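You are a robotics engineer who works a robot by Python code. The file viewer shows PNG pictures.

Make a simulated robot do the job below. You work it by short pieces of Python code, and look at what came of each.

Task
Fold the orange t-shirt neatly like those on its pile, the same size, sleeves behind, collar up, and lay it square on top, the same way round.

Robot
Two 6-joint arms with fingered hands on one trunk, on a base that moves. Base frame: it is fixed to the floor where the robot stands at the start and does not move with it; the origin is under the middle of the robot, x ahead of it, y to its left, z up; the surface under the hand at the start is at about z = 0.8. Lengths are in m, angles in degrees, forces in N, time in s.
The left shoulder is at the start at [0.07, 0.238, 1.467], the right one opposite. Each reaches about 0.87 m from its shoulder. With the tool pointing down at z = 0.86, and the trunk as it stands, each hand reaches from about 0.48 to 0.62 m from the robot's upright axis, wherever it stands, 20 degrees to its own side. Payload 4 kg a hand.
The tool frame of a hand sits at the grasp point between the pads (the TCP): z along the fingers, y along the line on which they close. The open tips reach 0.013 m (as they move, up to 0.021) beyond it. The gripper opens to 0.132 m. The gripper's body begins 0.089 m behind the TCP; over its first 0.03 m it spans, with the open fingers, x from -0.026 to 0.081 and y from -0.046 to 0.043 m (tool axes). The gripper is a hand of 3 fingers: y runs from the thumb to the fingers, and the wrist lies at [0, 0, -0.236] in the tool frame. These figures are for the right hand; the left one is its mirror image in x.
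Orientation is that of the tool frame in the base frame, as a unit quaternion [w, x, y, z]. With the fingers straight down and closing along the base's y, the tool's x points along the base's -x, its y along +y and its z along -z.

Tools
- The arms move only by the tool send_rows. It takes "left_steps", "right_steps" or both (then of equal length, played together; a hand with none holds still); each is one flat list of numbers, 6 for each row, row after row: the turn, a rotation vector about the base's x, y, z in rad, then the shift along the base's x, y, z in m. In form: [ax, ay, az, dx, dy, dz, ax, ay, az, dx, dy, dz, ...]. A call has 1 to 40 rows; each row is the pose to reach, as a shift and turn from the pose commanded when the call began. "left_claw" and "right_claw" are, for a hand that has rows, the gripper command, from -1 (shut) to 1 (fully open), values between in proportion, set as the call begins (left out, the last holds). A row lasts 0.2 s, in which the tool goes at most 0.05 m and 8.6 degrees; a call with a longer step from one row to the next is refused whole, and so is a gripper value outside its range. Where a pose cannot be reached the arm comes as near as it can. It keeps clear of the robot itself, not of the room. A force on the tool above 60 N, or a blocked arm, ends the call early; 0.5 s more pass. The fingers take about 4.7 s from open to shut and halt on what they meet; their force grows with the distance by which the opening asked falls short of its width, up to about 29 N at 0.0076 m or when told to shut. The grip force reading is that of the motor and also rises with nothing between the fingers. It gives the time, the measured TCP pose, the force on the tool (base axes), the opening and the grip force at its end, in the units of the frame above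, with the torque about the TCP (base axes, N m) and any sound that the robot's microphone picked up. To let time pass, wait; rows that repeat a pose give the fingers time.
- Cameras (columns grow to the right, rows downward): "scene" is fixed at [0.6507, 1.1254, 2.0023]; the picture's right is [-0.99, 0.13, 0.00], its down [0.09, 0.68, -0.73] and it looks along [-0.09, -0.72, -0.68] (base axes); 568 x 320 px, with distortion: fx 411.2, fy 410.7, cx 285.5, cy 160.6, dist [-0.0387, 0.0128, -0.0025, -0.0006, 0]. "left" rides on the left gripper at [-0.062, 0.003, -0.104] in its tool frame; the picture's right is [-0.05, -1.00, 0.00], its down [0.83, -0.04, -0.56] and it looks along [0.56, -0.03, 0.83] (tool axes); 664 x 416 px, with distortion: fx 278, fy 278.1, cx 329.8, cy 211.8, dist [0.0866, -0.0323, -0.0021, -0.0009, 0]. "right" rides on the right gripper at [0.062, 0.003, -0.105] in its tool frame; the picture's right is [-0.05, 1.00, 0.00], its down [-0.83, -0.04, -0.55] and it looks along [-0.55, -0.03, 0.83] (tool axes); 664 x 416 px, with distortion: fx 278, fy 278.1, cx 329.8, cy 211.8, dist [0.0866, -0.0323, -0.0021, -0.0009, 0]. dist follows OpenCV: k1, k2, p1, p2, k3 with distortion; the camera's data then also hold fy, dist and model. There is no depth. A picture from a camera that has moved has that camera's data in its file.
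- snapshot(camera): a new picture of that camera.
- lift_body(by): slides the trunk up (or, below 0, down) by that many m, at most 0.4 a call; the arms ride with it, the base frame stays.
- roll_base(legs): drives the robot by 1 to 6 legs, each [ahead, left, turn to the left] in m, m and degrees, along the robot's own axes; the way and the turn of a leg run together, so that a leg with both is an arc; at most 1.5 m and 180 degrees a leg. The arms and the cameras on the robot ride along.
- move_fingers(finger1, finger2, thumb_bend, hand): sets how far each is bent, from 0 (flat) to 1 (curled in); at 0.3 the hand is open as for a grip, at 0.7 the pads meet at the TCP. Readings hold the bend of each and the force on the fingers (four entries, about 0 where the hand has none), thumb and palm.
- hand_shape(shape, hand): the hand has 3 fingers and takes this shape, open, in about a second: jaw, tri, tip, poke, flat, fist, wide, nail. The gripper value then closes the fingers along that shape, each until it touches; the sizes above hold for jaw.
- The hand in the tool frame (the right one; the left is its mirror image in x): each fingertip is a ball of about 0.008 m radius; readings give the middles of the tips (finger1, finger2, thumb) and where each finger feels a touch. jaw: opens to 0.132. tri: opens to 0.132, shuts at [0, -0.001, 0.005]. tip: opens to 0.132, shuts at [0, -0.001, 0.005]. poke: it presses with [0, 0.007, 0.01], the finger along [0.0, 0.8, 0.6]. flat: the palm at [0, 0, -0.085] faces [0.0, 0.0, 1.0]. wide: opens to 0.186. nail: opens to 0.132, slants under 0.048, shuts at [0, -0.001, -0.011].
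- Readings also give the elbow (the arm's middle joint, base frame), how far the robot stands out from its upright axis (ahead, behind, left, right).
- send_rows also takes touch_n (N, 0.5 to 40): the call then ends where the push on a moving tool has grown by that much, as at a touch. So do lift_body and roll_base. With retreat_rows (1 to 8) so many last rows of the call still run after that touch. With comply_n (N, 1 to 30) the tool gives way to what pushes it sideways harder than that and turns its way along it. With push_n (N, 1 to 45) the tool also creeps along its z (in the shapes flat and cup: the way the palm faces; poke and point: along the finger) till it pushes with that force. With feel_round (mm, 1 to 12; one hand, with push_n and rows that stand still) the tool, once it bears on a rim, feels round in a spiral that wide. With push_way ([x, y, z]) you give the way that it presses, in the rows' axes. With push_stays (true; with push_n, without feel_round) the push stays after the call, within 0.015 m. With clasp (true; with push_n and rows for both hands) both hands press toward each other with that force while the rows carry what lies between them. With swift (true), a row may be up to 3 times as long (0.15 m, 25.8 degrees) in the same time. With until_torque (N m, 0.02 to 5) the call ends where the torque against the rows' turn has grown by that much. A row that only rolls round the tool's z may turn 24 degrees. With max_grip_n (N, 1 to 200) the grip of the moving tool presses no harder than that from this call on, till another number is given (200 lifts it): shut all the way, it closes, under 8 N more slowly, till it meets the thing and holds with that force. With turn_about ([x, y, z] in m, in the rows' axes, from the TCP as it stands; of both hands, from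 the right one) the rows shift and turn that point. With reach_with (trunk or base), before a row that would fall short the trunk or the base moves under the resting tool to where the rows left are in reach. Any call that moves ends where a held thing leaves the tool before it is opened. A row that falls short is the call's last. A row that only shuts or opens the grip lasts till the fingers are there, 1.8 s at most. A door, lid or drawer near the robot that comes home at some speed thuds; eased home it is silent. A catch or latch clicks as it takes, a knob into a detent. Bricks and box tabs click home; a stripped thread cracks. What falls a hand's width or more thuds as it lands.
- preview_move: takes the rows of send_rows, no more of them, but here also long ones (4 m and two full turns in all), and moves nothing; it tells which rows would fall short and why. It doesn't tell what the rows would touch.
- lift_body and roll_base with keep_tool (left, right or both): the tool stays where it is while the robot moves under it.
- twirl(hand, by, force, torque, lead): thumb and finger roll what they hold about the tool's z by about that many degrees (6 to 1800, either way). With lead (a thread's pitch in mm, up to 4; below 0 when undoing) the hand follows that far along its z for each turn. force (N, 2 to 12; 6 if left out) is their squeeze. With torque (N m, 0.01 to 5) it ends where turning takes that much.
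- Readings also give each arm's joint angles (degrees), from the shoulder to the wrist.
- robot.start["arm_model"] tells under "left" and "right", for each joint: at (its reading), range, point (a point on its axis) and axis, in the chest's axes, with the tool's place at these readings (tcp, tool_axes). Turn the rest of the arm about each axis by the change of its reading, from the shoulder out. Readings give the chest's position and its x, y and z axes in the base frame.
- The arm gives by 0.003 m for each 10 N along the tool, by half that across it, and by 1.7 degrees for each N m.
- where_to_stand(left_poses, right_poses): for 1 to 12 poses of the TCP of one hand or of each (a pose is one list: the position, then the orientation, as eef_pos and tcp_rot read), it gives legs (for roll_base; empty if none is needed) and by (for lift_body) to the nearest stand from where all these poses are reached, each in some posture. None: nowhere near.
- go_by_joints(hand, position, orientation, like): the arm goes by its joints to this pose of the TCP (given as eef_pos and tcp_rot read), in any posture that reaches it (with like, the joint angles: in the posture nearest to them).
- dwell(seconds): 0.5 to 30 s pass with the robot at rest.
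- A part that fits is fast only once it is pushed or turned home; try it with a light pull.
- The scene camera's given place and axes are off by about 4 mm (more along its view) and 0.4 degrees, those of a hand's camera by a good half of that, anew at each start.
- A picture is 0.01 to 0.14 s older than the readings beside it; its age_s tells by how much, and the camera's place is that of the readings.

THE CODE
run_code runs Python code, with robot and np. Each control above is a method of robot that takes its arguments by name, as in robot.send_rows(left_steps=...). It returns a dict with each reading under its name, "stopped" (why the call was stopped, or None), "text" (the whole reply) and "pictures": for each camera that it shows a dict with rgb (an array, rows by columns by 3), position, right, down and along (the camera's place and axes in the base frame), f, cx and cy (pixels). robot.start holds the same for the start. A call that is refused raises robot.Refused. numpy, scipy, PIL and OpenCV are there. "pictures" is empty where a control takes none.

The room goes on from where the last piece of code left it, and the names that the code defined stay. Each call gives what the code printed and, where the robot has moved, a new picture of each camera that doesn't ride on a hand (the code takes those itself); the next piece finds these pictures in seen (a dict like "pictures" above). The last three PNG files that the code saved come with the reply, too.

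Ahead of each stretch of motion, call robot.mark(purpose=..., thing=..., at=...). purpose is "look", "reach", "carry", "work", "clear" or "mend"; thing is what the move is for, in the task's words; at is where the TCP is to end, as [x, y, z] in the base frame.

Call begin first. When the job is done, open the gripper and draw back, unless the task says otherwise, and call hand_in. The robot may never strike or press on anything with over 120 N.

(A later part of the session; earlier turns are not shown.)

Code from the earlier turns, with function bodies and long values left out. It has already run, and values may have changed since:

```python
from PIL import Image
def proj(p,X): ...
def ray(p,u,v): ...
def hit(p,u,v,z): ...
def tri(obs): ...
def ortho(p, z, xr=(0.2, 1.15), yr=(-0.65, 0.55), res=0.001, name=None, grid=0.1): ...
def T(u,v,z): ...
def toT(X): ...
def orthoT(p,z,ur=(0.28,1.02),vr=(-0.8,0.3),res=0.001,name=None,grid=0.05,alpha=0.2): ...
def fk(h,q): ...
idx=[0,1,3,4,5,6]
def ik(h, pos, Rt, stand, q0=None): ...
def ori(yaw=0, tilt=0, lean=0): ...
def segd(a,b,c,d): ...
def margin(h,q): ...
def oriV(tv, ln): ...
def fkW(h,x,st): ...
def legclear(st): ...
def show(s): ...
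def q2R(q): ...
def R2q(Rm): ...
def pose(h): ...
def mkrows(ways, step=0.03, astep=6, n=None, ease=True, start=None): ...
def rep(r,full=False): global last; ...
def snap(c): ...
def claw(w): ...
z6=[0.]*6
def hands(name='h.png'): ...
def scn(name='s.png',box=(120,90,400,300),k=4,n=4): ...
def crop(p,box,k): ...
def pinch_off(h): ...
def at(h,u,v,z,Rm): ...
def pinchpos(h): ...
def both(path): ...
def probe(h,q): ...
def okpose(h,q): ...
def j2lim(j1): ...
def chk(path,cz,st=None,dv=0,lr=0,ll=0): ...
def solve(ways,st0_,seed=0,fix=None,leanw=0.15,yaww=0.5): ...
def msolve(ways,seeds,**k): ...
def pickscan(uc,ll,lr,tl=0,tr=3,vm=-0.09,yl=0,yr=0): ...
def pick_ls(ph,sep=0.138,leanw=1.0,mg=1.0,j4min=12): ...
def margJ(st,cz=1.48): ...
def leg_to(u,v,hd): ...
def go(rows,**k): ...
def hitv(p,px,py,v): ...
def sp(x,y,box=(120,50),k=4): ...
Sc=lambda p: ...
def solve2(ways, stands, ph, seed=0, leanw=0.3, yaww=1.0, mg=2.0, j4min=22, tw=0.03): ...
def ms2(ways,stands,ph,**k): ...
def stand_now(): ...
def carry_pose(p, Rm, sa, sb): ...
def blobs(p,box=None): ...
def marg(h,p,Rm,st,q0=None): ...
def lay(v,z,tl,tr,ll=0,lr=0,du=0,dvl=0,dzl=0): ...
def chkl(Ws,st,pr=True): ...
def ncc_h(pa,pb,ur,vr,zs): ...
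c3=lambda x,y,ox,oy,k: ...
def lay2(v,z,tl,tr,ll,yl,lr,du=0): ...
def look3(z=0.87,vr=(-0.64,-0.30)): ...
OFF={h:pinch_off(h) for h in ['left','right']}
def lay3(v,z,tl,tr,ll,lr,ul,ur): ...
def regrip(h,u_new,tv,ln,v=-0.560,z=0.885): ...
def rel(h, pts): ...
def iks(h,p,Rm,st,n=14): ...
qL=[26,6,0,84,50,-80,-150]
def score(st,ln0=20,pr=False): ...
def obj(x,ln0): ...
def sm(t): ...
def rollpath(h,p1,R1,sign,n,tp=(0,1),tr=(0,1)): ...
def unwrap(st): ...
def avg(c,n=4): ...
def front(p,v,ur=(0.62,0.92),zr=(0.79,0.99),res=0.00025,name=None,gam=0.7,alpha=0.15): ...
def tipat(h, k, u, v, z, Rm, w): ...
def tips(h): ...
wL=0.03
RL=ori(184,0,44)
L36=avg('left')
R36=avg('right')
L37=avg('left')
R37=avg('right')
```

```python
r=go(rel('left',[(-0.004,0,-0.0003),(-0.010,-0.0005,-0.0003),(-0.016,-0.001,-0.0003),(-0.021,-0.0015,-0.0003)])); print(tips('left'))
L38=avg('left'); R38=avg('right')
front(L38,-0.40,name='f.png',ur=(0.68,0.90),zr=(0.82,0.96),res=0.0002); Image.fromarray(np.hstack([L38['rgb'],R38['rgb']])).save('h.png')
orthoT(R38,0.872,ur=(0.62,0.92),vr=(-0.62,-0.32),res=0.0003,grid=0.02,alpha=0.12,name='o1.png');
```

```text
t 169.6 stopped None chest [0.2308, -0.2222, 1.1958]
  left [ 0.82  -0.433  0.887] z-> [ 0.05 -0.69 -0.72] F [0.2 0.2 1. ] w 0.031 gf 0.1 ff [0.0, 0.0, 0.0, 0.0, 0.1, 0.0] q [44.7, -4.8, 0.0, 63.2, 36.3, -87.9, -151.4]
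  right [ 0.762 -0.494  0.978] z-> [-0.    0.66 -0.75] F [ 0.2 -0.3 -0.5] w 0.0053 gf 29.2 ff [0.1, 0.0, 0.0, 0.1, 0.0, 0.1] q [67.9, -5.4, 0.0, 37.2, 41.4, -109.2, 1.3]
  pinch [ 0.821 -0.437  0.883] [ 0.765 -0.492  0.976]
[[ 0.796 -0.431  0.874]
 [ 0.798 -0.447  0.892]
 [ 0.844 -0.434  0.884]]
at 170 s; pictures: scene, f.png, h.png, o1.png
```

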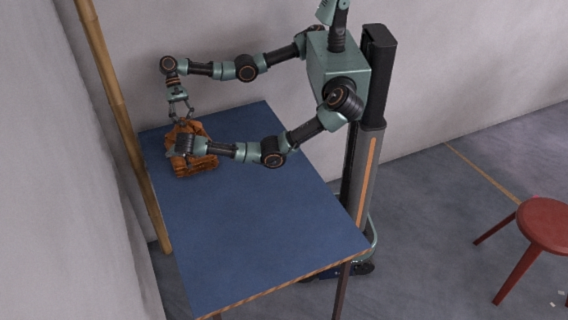

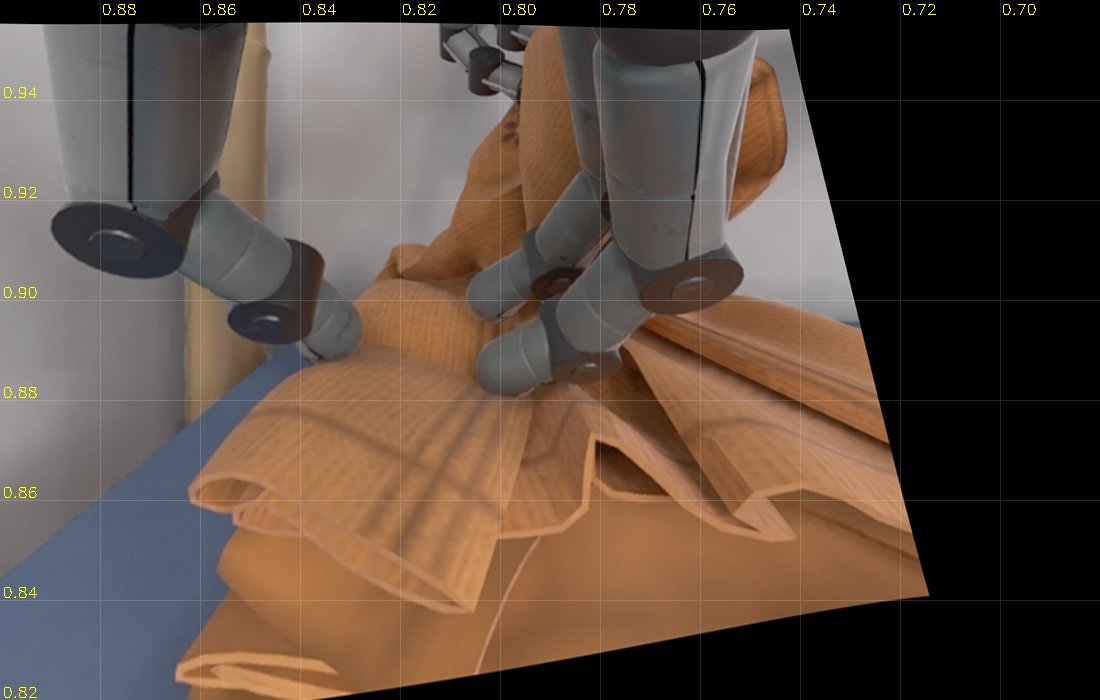

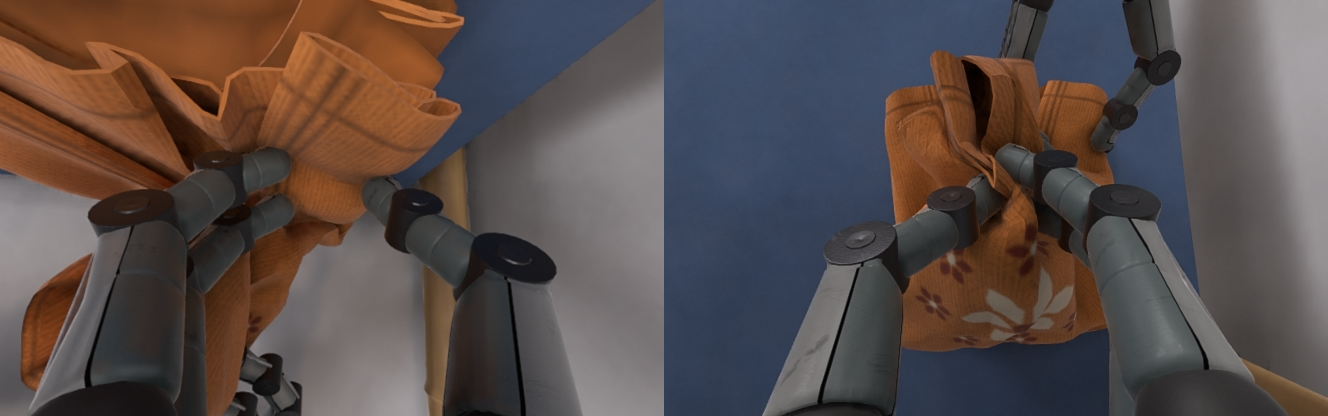

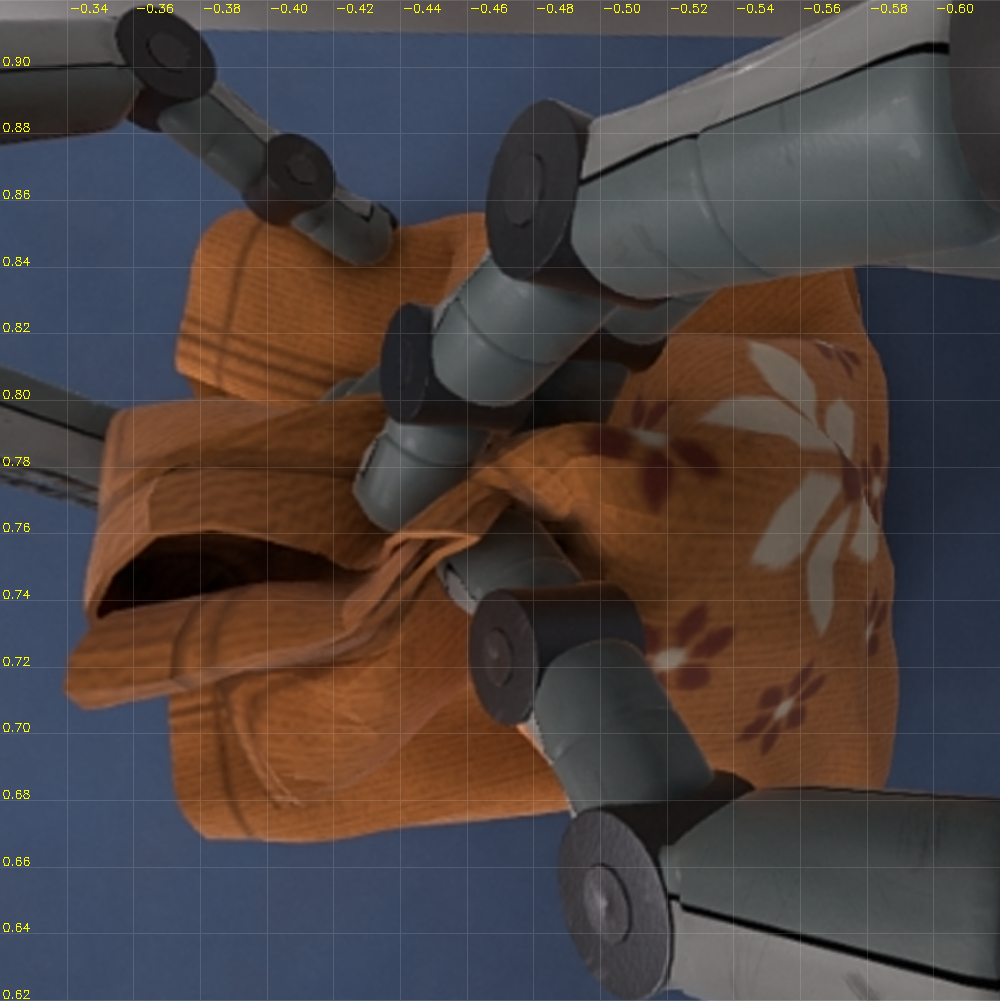

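```python
p,Rm=pose('left'); t=toT(p)
robot.mark(purpose='mend',thing='orange t-shirt (let go of the hem flap)',at=[float(x) for x in T(0.80,-0.31,0.90)])
r=go(mkrows({'left':[(T(t[0],t[1]+0.003,t[2]+0.014),Rm),(T(t[0]+0.004,t[1]+0.04,t[2]+0.022),Rm),(T(0.80,-0.31,0.90),ori(182,0,48))]},step=0.018))
L39=avg('left'); R39=avg('right')
front(L39,-0.42,name='f.png',ur=(0.63,0.91),zr=(0.82,1.02),res=0.00022); Image.fromarray(np.hstack([L39['rgb'],R39['rgb']])).save('h.png')
orthoT(R39,0.872,ur=(0.62,0.92),vr=(-0.62,-0.32),res=0.0003,grid=0.02,alpha=0.12,name='o1.png');
```

```text
t 172.1 stopped None chest [0.2306, -0.2215, 1.1958]
  left [ 0.8  -0.31  0.9 ] z-> [ 0.03 -0.74 -0.67] F [ 0.2 -0.1 -0.3] w 0.0309 gf 0.1 ff [0.0, 0.0, 0.1, 0.0, 0.0, 0.0] q [34.9, 11.7, 0.0, 79.5, 56.2, -95.2, -151.5]
  right [ 0.762 -0.494  0.978] z-> [-0.    0.66 -0.75] F [ 0.1 -0.3 -0.3] w 0.0053 gf 29.2 ff [0.0, 0.1, 0.1, 0.0, 0.1, 0.0] q [68.0, -5.3, 0.0, 37.1, 41.4, -109.2, 1.3]
  pinch [ 0.801 -0.314  0.897] [ 0.765 -0.492  0.976]
at 172 s; pictures: scene, f.png, h.png, o1.png
```

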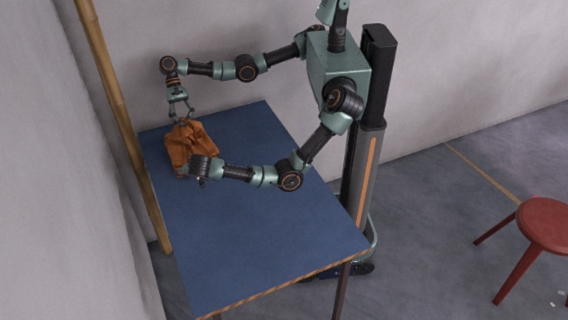

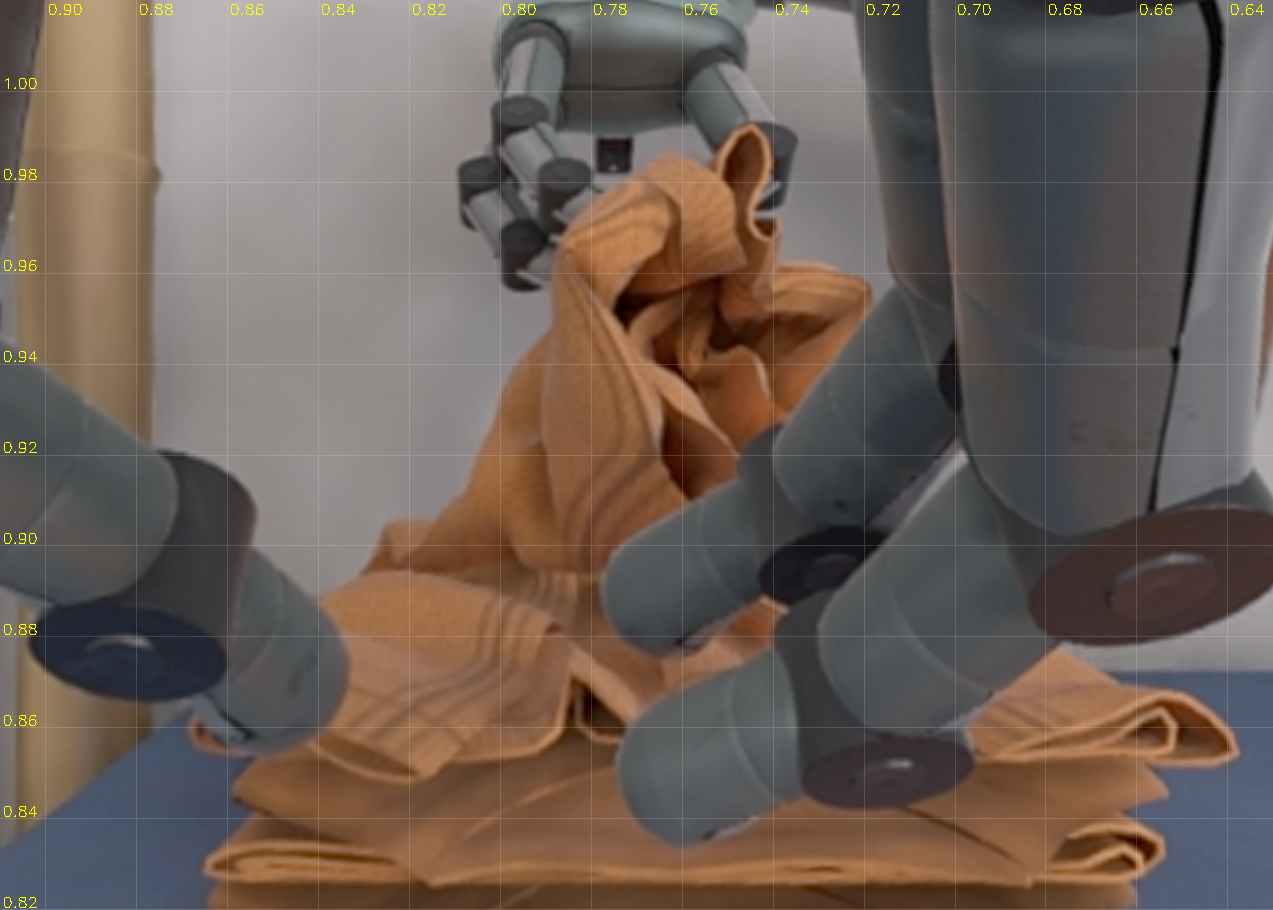

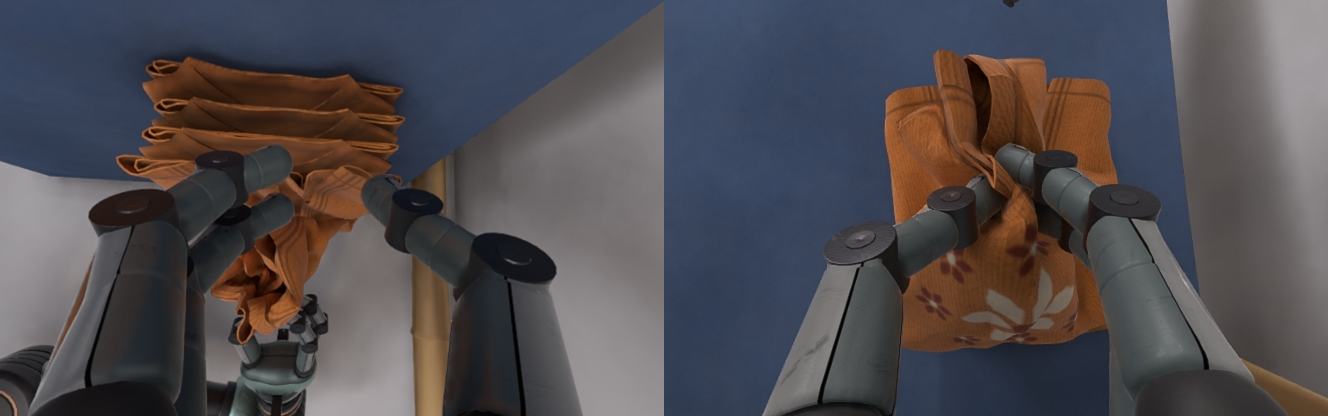

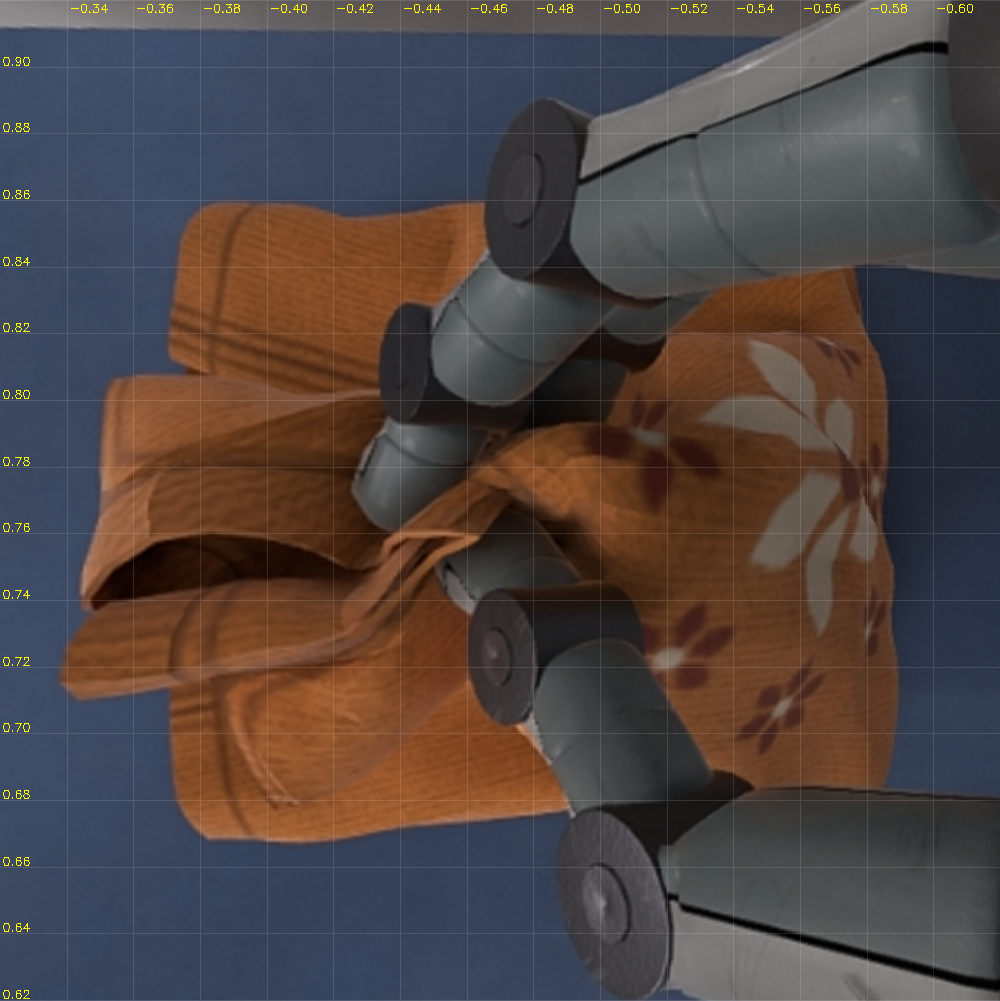

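```python
a=crop(L39,(190,230,350,360),7); b=crop(R39,(220,30,420,210),5)
Image.fromarray(a).save('c1.png'); Image.fromarray(b).save('c2.png')
X,e=tri([(L39,243,342),(R39,279,52)]); print(toT(X),e)
print(toT(L39['position']),toT(R39['position']),tips('right'))
S39=scn(box=(150,95,235,185),k=11,n=8)
```

```text
[ 0.744 -0.436  0.996] [array([ 1.3, -0.6]), array([-2.6, -1.4])]
[ 0.793 -0.19   0.924] [ 0.766 -0.516  1.099] [[ 0.769 -0.48   0.98 ]
 [ 0.778 -0.501  0.968]
 [ 0.756 -0.493  0.978]]
at 172 s; pictures: c1.png, c2.png, s.png
```

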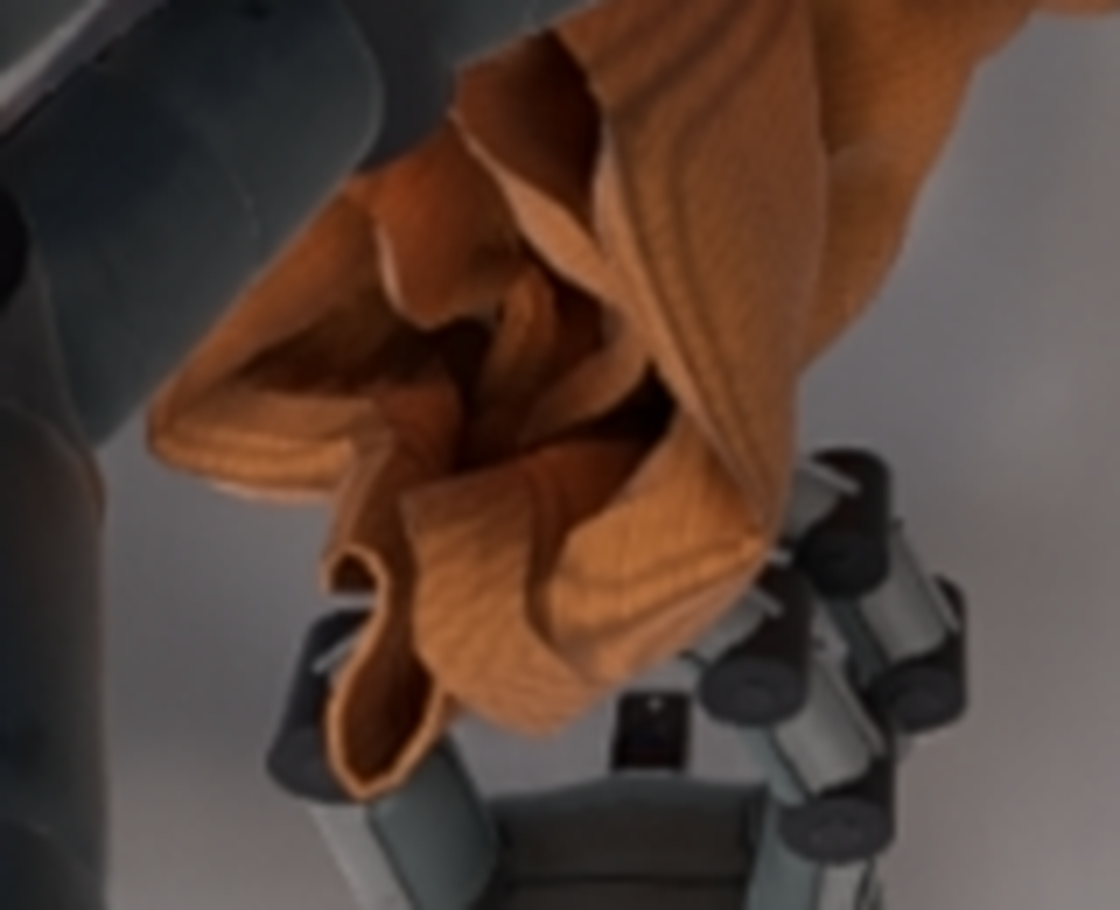

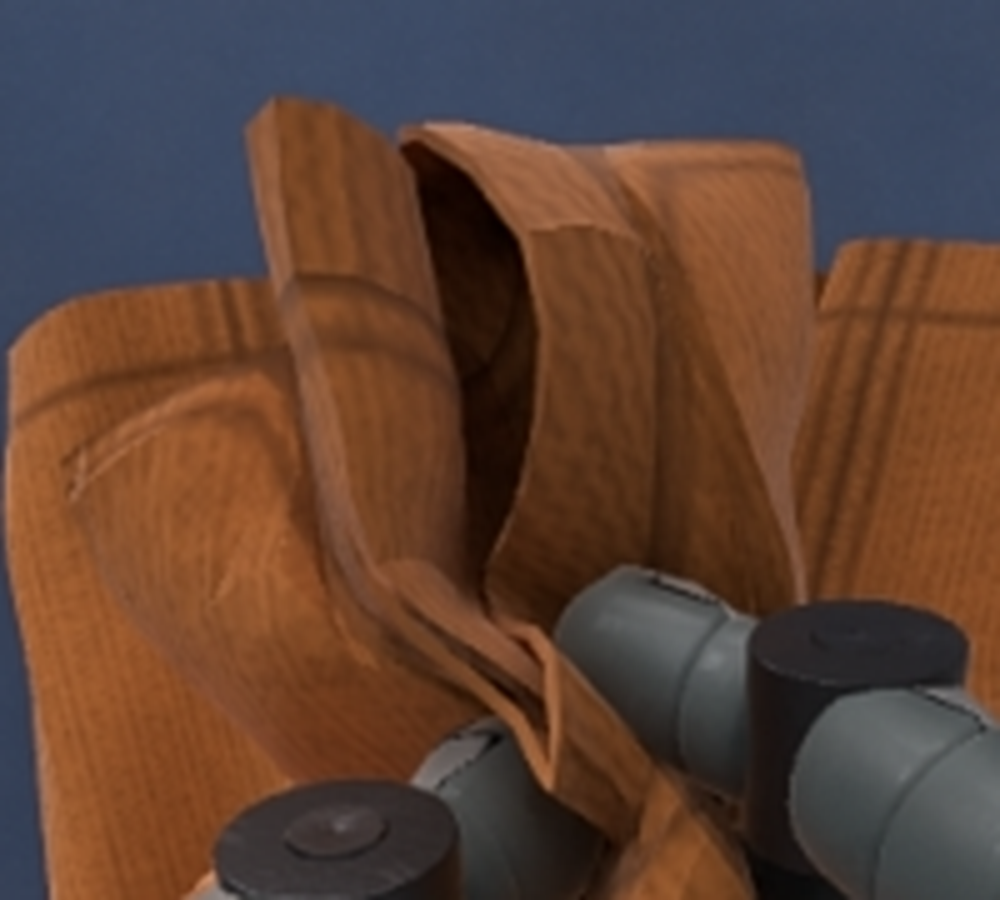

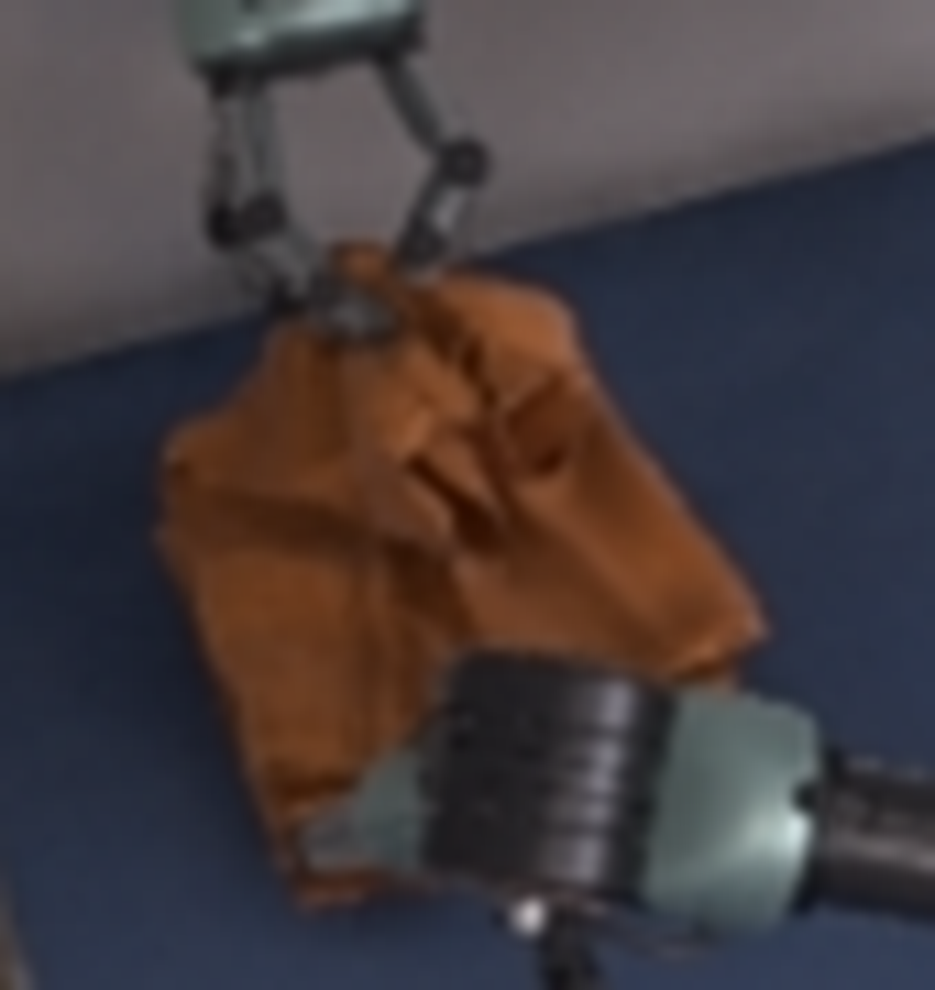

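```python
OFF['left']=np.array([0,0,0.005])
RL=ori(180,0,34)
robot.mark(purpose='mend',thing='collar of the orange t-shirt',at=[float(x) for x in T(0.745,-0.435,0.972)])
rows=mkrows({'left':[at('left',0.77,-0.335,0.965,ori(181,0,41)),at('left',0.746,-0.395,0.99,RL)],
             'right':[at('right',0.765,-0.486,0.970,ori(0,0,41)),at('right',0.766,-0.478,0.962,ori(0,0,40))]},step=0.02,astep=4)
r=go(rows,left_claw=claw(0.03)); print(tips('left'))
L40=avg('left'); R40=avg('right')
front(L40,-0.425,name='f.png',ur=(0.65,0.87),zr=(0.85,1.03),res=0.0002); Image.fromarray(np.hstack([L40['rgb'],R40['rgb']])).save('h.png')
```

```text
NOT SENT: left hand would fall short: row 9, 10 (row 9: joint 5 at its end (1 is at the shoulder); short by 0.012 m and 1.0 degrees; the last pose is in reach with the trunk moved by 0.05 m; with reach_with the robot looks for a place from which the rows are in reach)
left fingertips at the last pose, as now bent (base frame): [[0.805, -0.153, 0.984], [0.811, -0.172, 0.997], [0.852, -0.148, 0.991]]
right fingertips at the last pose, as now bent (base frame): [[0.874, -0.216, 0.966], [0.889, -0.234, 0.954], [0.867, -0.233, 0.964]]
[[ 0.777 -0.307  0.887]
 [ 0.777 -0.323  0.905]
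 [ 0.824 -0.313  0.897]]
at 172 s; pictures: scene, f.png, h.png
```

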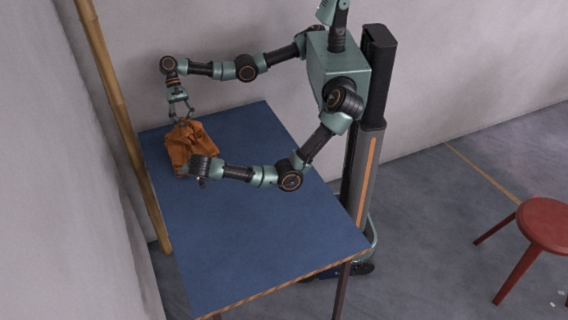

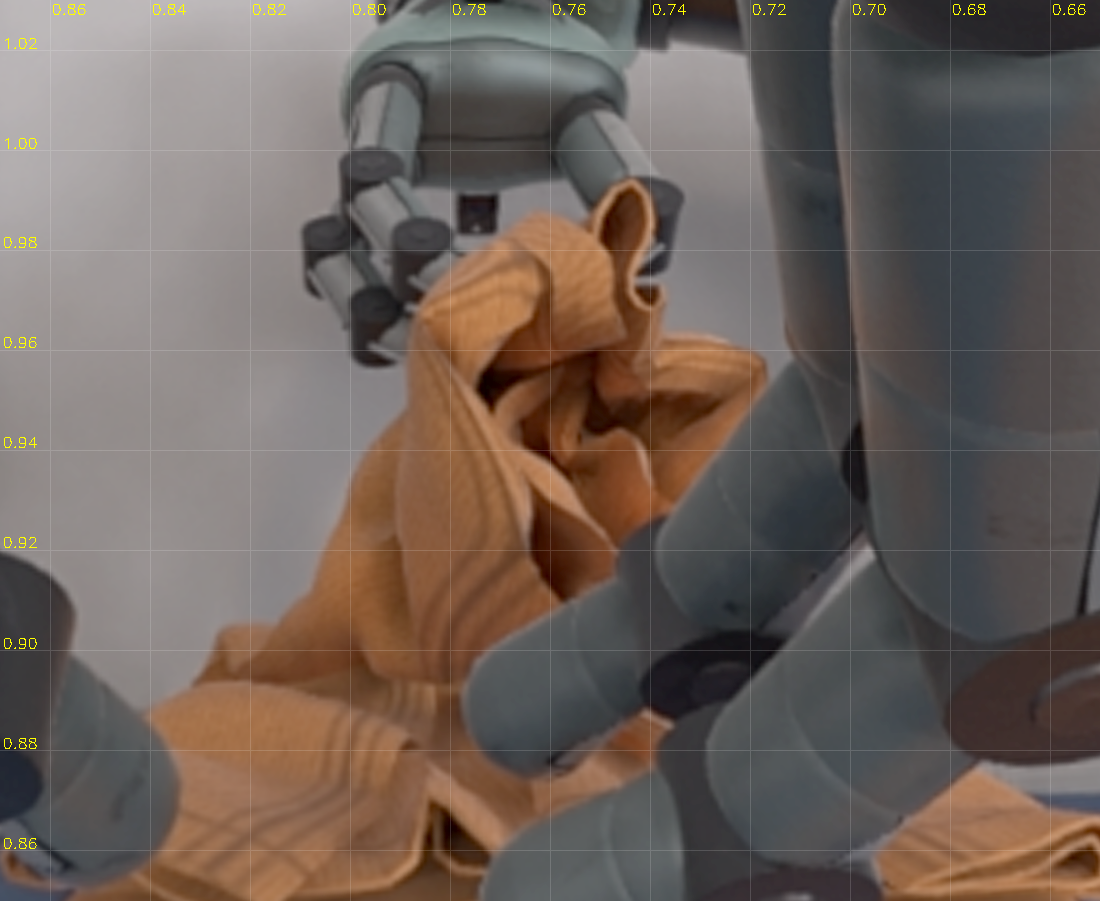

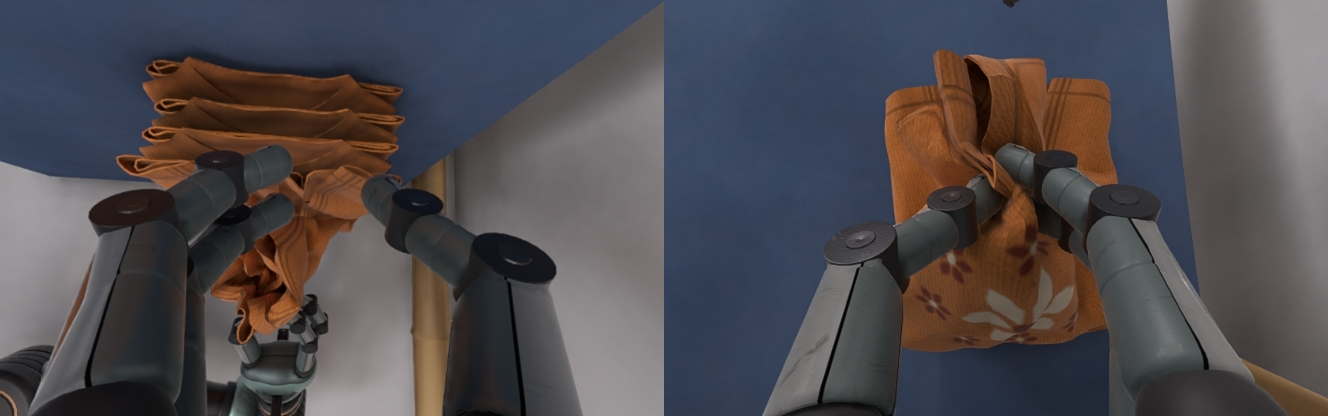

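```python
st=stand_now()
for yaw in [180,188]:
  for ln in [34,40,46]:
    o=''
    for pp in [(0.746,-0.395,0.985),(0.746,-0.44,0.972),(0.763,-0.385,0.885)]:
        q,e,m,pts=marg('left',*at('left',*pp,ori(yaw,0,ln)),st,qL); o+=f' {q[idx].round(0)} e{e:.0f} m{m:.1f}'
    print(yaw,ln,o)
```

```text
180 34  [  45.   -8.   87.   29. -115. -142.] e2 m9.4 [  46.  -14.   81.   23. -111. -143.] e0 m3.8 [  38.   -5.   79.   29. -104. -150.] e0 m10.2
180 40  [  43.   -5.   89.   37. -112. -141.] e0 m11.5 [  44.  -11.   83.   30. -108. -143.] e0 m5.7 [  36.   -2.   80.   36. -100. -150.] e0 m12.4
180 46  [  40.   -2.   90.   44. -107. -140.] e0 m13.6 [  41.   -9.   85.   37. -104. -142.] e0 m7.4 [  34.    0.   81.   44.  -96. -151.] e0 m14.3
188 34  [  43.  -10.   91.   24. -115. -136.] e0 m6.9 [  44.  -16.   86.   18. -110. -137.] e0 m1.1 [  35.   -6.   84.   25. -102. -143.] e0 m8.1
188 40  [  40.   -7.   94.   32. -110. -134.] e0 m9.0 [  40.  -13.   89.   24. -106. -137.] e0 m2.6 [  33.   -4.   86.   32.  -98. -143.] e0 m10.0
188 46  [  37.   -4.   96.   39. -105. -134.] e0 m11.0 [  37.  -11.   91.   31. -102. -137.] e0 m4.2 [  30.   -1.   87.   40.  -93. -144.] e0 m11.8
at 172 s; pictures: none, as the robot has not moved
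```

```python
RL=ori(180,0,39)
rows=mkrows({'left':[at('left',0.77,-0.335,0.960,ori(181,0,44)),at('left',0.746,-0.398,0.983,RL)],
             'right':[at('right',0.765,-0.486,0.970,ori(0,0,41)),at('right',0.766,-0.478,0.962,ori(0,0,40))]},step=0.02,astep=4)
r=go(rows,left_claw=claw(0.03)); print(tips('left'))
L40=avg('left'); R40=avg('right')
front(L40,-0.425,name='f.png',ur=(0.65,0.87),zr=(0.85,1.03),res=0.0002); Image.fromarray(np.hstack([L40['rgb'],R40['rgb']])).save('h.png')
```

```text
t 174.4 stopped None chest [0.2307, -0.2225, 1.1958]
  left [ 0.746 -0.396  0.988] z-> [ 0.   -0.63 -0.78] F [-0.1 -0.1 -0.1] w 0.0309 gf 0.0 ff [0.0, 0.0, 0.0, 0.0, 0.1, 0.0] q [42.2, -6.1, 0.0, 90.9, 35.0, -113.3, -140.2]
  right [ 0.762 -0.481  0.965] z-> [-0.    0.64 -0.77] F [ 0.2 -0.1 -0.5] w 0.0053 gf 28.9 ff [0.1, 0.0, 0.1, 0.0, 0.0, 0.0] q [66.2, -7.2, 0.0, 38.8, 38.6, -108.3, 1.8]
  pinch [ 0.746 -0.399  0.984] [ 0.765 -0.479  0.962]
[[ 0.723 -0.389  0.976]
 [ 0.722 -0.408  0.991]
 [ 0.769 -0.398  0.984]]
at 174 s; pictures: scene, f.png, h.png
```

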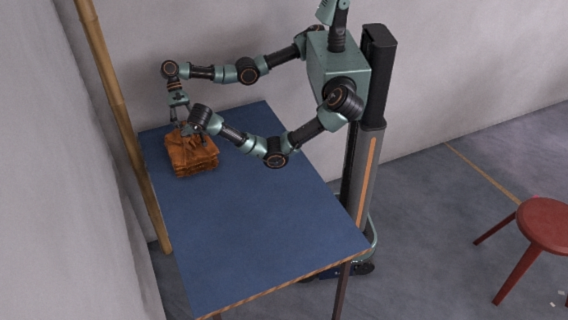

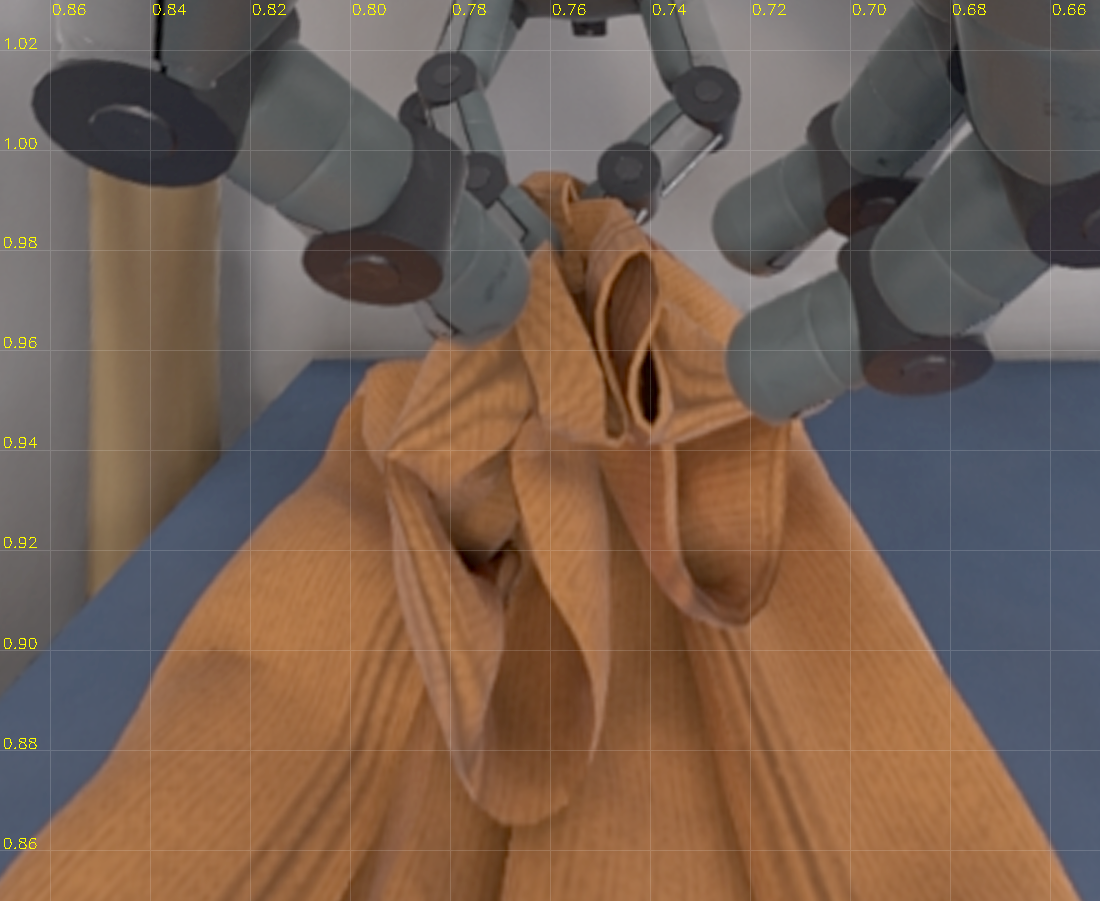

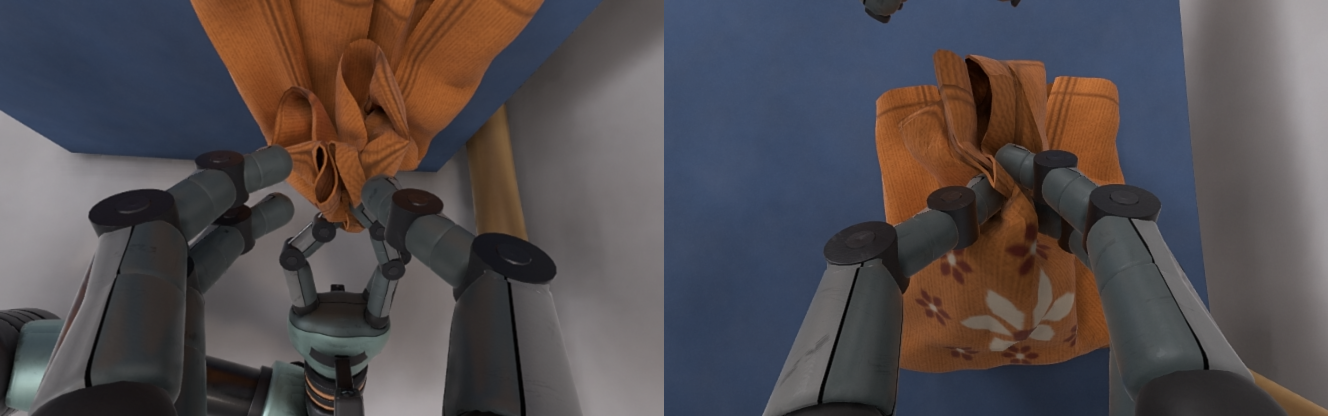

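```python
r=go(mkrows({'left':[at('left',0.7445,-0.425,0.986,RL),at('left',0.7445,-0.438,0.975,RL)]},n=6),left_claw=claw(0.02)); print(tips('left'))
L41=avg('left',3); R41=avg('right',3)
Image.fromarray(np.hstack([L41['rgb'],R41['rgb']])).save('h.png')
Image.fromarray(np.hstack([np.rot90(crop(L41,(230,90,430,270),4),2),crop(R41,(220,20,420,200),4)])).save('c1.png')
```

```text
t 176.1 stopped None chest [0.2309, -0.2223, 1.1958]
  left [ 0.745 -0.435  0.978] z-> [-0.   -0.63 -0.78] F [-0.2 -0.4  0.1] w 0.0187 gf 0.0 ff [0.0, 0.0, 0.0, 0.0, 0.0, 0.0] q [43.1, -11.6, 0.0, 86.2, 28.9, -110.4, -141.6]
  right [ 0.762 -0.48   0.965] z-> [-0.    0.64 -0.77] F [-0.  -0.1 -0.4] w 0.0053 gf 28.7 ff [0.0, 0.1, 0.0, 0.0, 0.1, 0.1] q [66.2, -7.2, 0.0, 38.8, 38.6, -108.3, 1.8]
  pinch [ 0.745 -0.438  0.975] [ 0.765 -0.478  0.962]
[[ 0.727 -0.429  0.966]
 [ 0.727 -0.447  0.982]
 [ 0.763 -0.437  0.975]]
at 176 s; pictures: scene, h.png, c1.png
```

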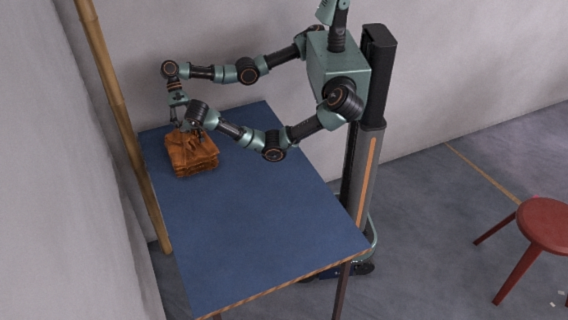

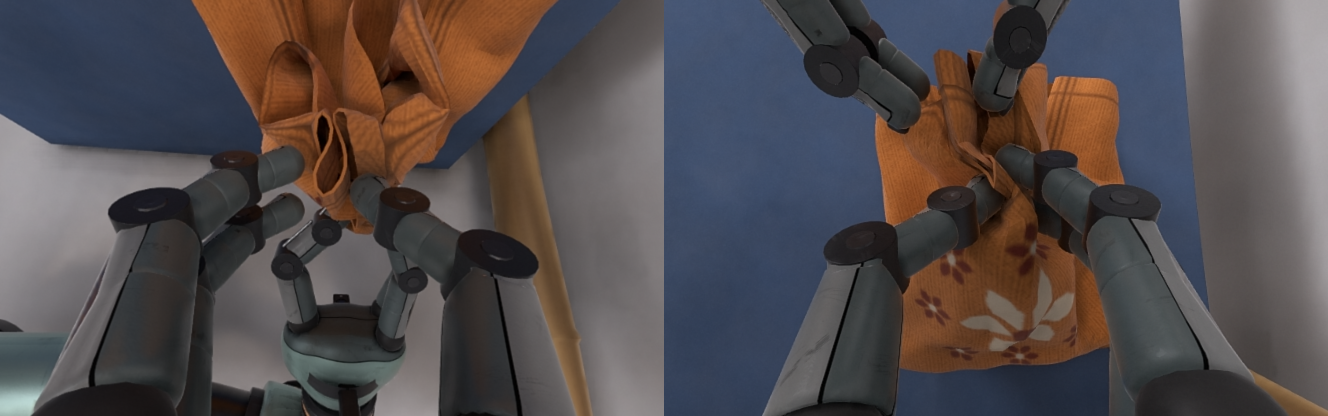

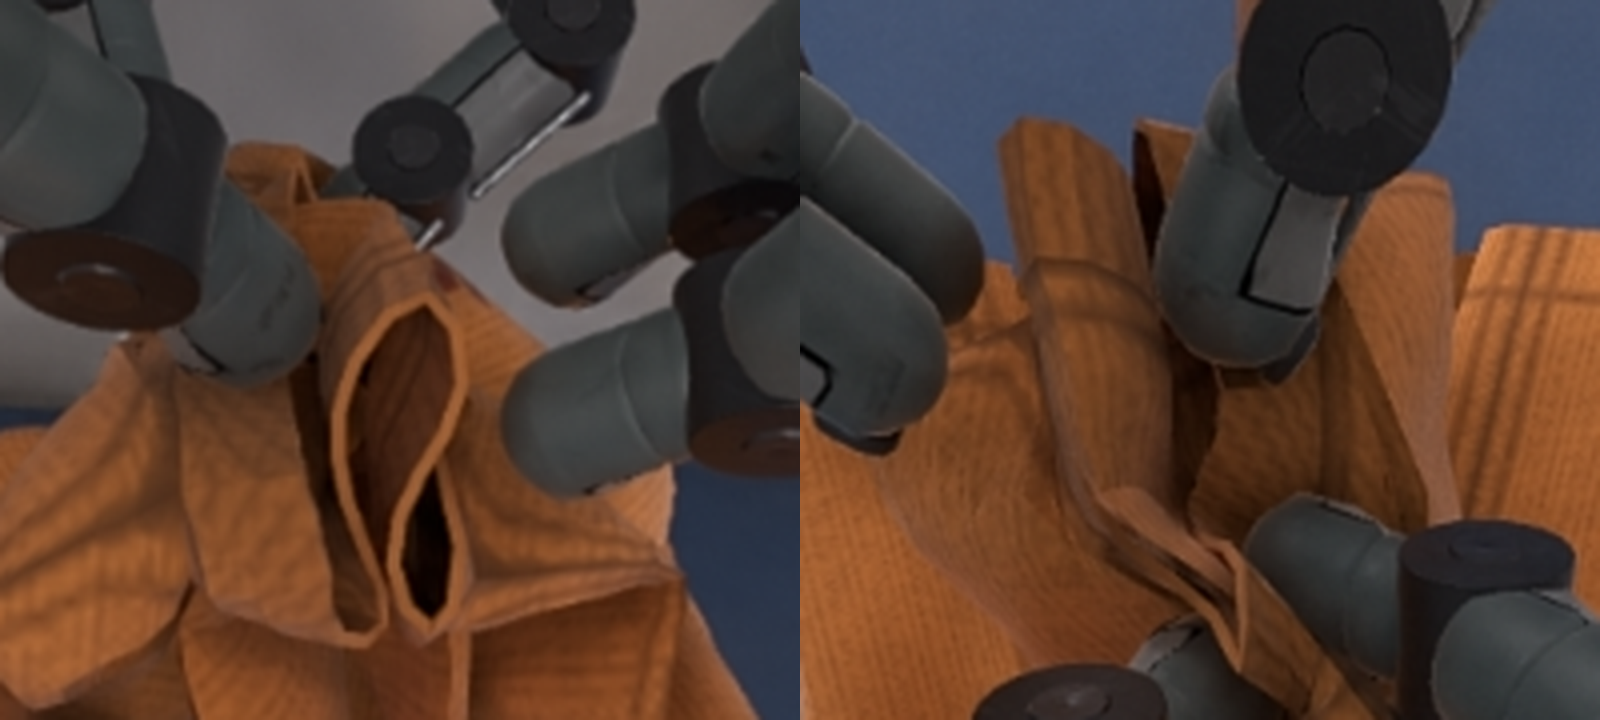

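```python
r=go(rel('left',[(0.001,0.0,-0.0025),(0.001,0.0,-0.0045)]))
r=rep(robot.send_rows(left_steps=z6*4,left_claw=-1)); print(tips('left'))
L42=avg('left',3); R42=avg('right',3)
Image.fromarray(np.hstack([np.rot90(crop(L42,(230,90,430,270),4),2),crop(R42,(220,20,420,200),4)])).save('c1.png')
```

```text
t 176.9 stopped None chest [0.2307, -0.2224, 1.1958]
  left [ 0.745 -0.434  0.975] z-> [-0.01 -0.63 -0.78] F [-0.3 -0.1  0. ] w 0.0187 gf 0.1 ff [0.1, 0.0, 0.0, 0.0, 0.0, 0.1] q [42.8, -11.5, 0.0, 85.9, 28.9, -109.9, -142.0]
  right [ 0.762 -0.481  0.965] z-> [-0.    0.64 -0.77] F [ 0.   0.  -0.4] w 0.0053 gf 29.5 ff [0.1, 0.0, 0.0, 0.0, 0.1, 0.0] q [66.2, -7.2, 0.0, 38.8, 38.6, -108.3, 1.8]
  pinch [ 0.746 -0.437  0.971] [ 0.765 -0.479  0.963]
t 179.0 stopped None chest [0.2308, -0.2223, 1.1958]
  left [ 0.746 -0.434  0.974] z-> [-0.   -0.63 -0.78] F [-0.  -0.4  0.1] w 0.0 gf 29.2 ff [0.1, 0.2, 0.1, 0.0, 0.1, 0.1] q [42.8, -11.5, 0.0, 85.8, 28.9, -109.9, -142.0]
  right [ 0.762 -0.48   0.965] z-> [-0.    0.64 -0.77] F [-0.1  0.  -0.4] w 0.0053 gf 29.2 ff [0.0, 0.1, 0.0, 0.0, 0.0, 0.0] q [66.2, -7.2, 0.0, 38.8, 38.6, -108.3, 1.8]
[[ 0.742 -0.429  0.962]
 [ 0.743 -0.447  0.977]
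 [ 0.752 -0.437  0.971]]
at 179 s; pictures: scene, c1.png
```

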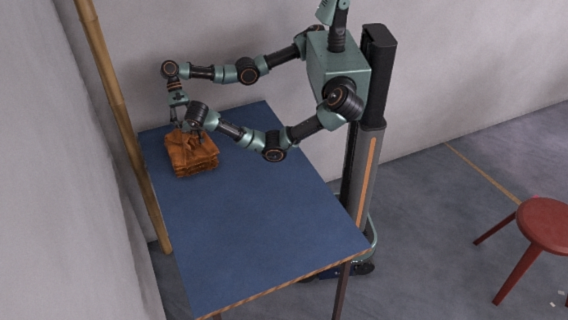

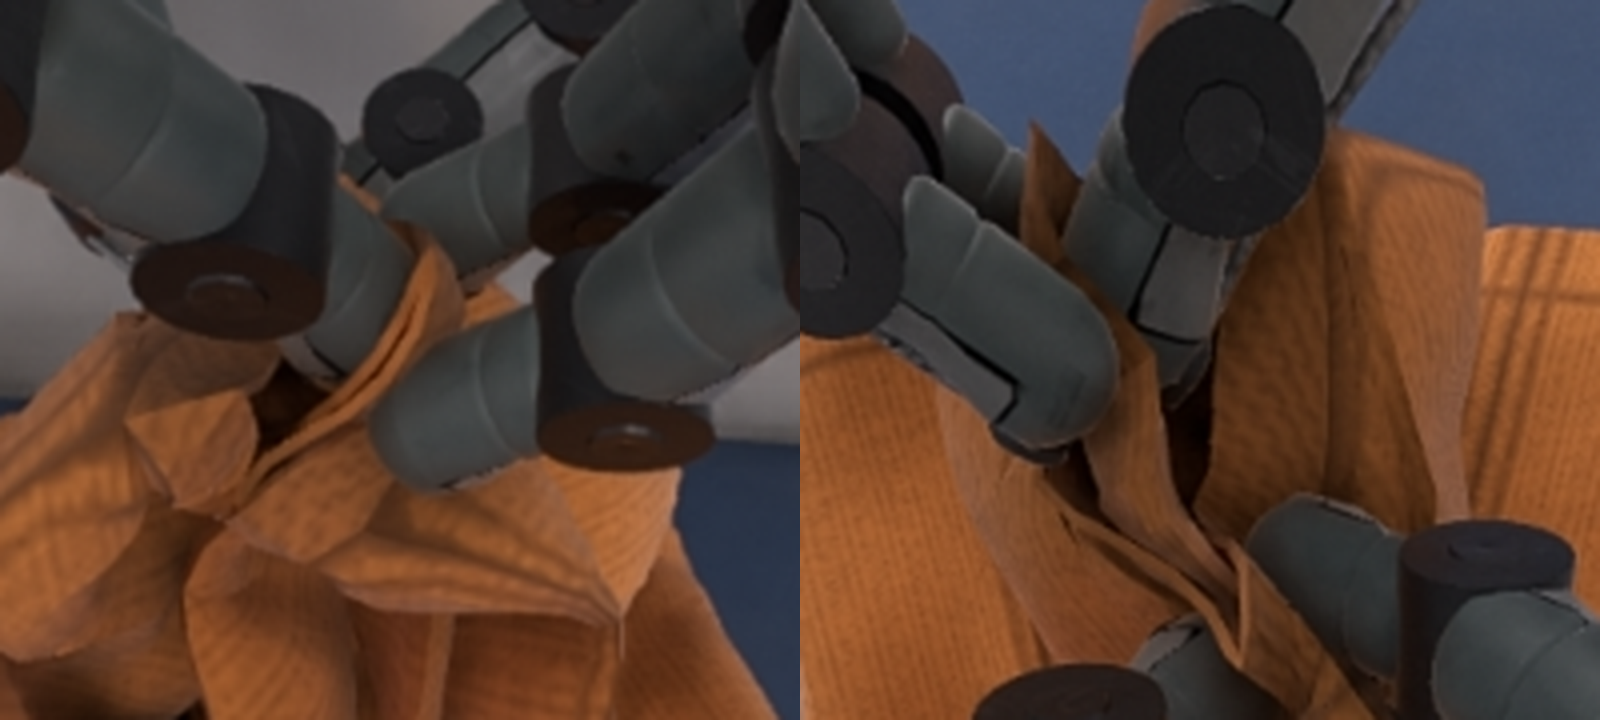

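```python
p,Rm=pose('right'); t=toT(p)
robot.mark(purpose='mend',thing='orange t-shirt (right hand lets go)',at=[float(x) for x in T(0.763,-0.50,1.01)])
r=rep(robot.send_rows(right_steps=z6,right_claw=claw(0.035)))
r=go(mkrows({'right':[(T(t[0],t[1]-0.01,t[2]+0.02),Rm),(T(0.763,-0.50,1.01),ori(0,0,39))]},step=0.014),right_claw=claw(0.06))
L43=avg('left',3); R43=avg('right',3); S43=scn(box=(150,95,235,185),k=11,n=8)
Image.fromarray(np.hstack([np.rot90(L43['rgb'],2),R43['rgb']])).save('h.png')
orthoT(R43,0.875,ur=(0.62,0.92),vr=(-0.62,-0.32),res=0.0003,grid=0.02,alpha=0.12,name='o1.png');
```

```text
t 180.2 stopped None chest [0.2308, -0.2223, 1.1958]
  left [ 0.746 -0.434  0.974] z-> [-0.   -0.63 -0.78] F [-0.2 -0.2  0. ] w 0.0 gf 29.5 ff [0.1, 0.1, 0.0, 0.0, 0.0, 0.0] q [42.8, -11.4, 0.0, 85.8, 28.9, -109.9, -142.0]
  right [ 0.762 -0.481  0.965] z-> [-0.    0.64 -0.77] F [ 0.2 -0.1 -0.1] w 0.0358 gf 0.0 ff [0.1, 0.0, 0.0, 0.0, 0.1, 0.0] q [66.3, -7.2, 0.0, 38.7, 38.6, -108.3, 1.8]
t 181.8 stopped None chest [0.2308, -0.2223, 1.1958]
  left [ 0.746 -0.434  0.974] z-> [-0.   -0.63 -0.78] F [-0.3 -0.1 -0.1] w 0.0 gf 29.2 ff [0.1, 0.0, 0.1, 0.1, 0.0, 0.0] q [42.8, -11.5, 0.0, 85.8, 28.9, -109.9, -142.0]
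  right [ 0.763 -0.5    1.009] z-> [ 0.    0.63 -0.77] F [ 0.1 -0.3 -0.4] w 0.0595 gf 0.0 ff [0.1, 0.1, 0.1, 0.0, 0.0, 0.0] q [71.1, -5.5, 0.0, 37.7, 39.9, -111.8, 3.1]
  pinch [ 0.747 -0.437  0.97 ] [ 0.763 -0.497  1.005]
at 182 s; pictures: scene, s.png, h.png, o1.png
```

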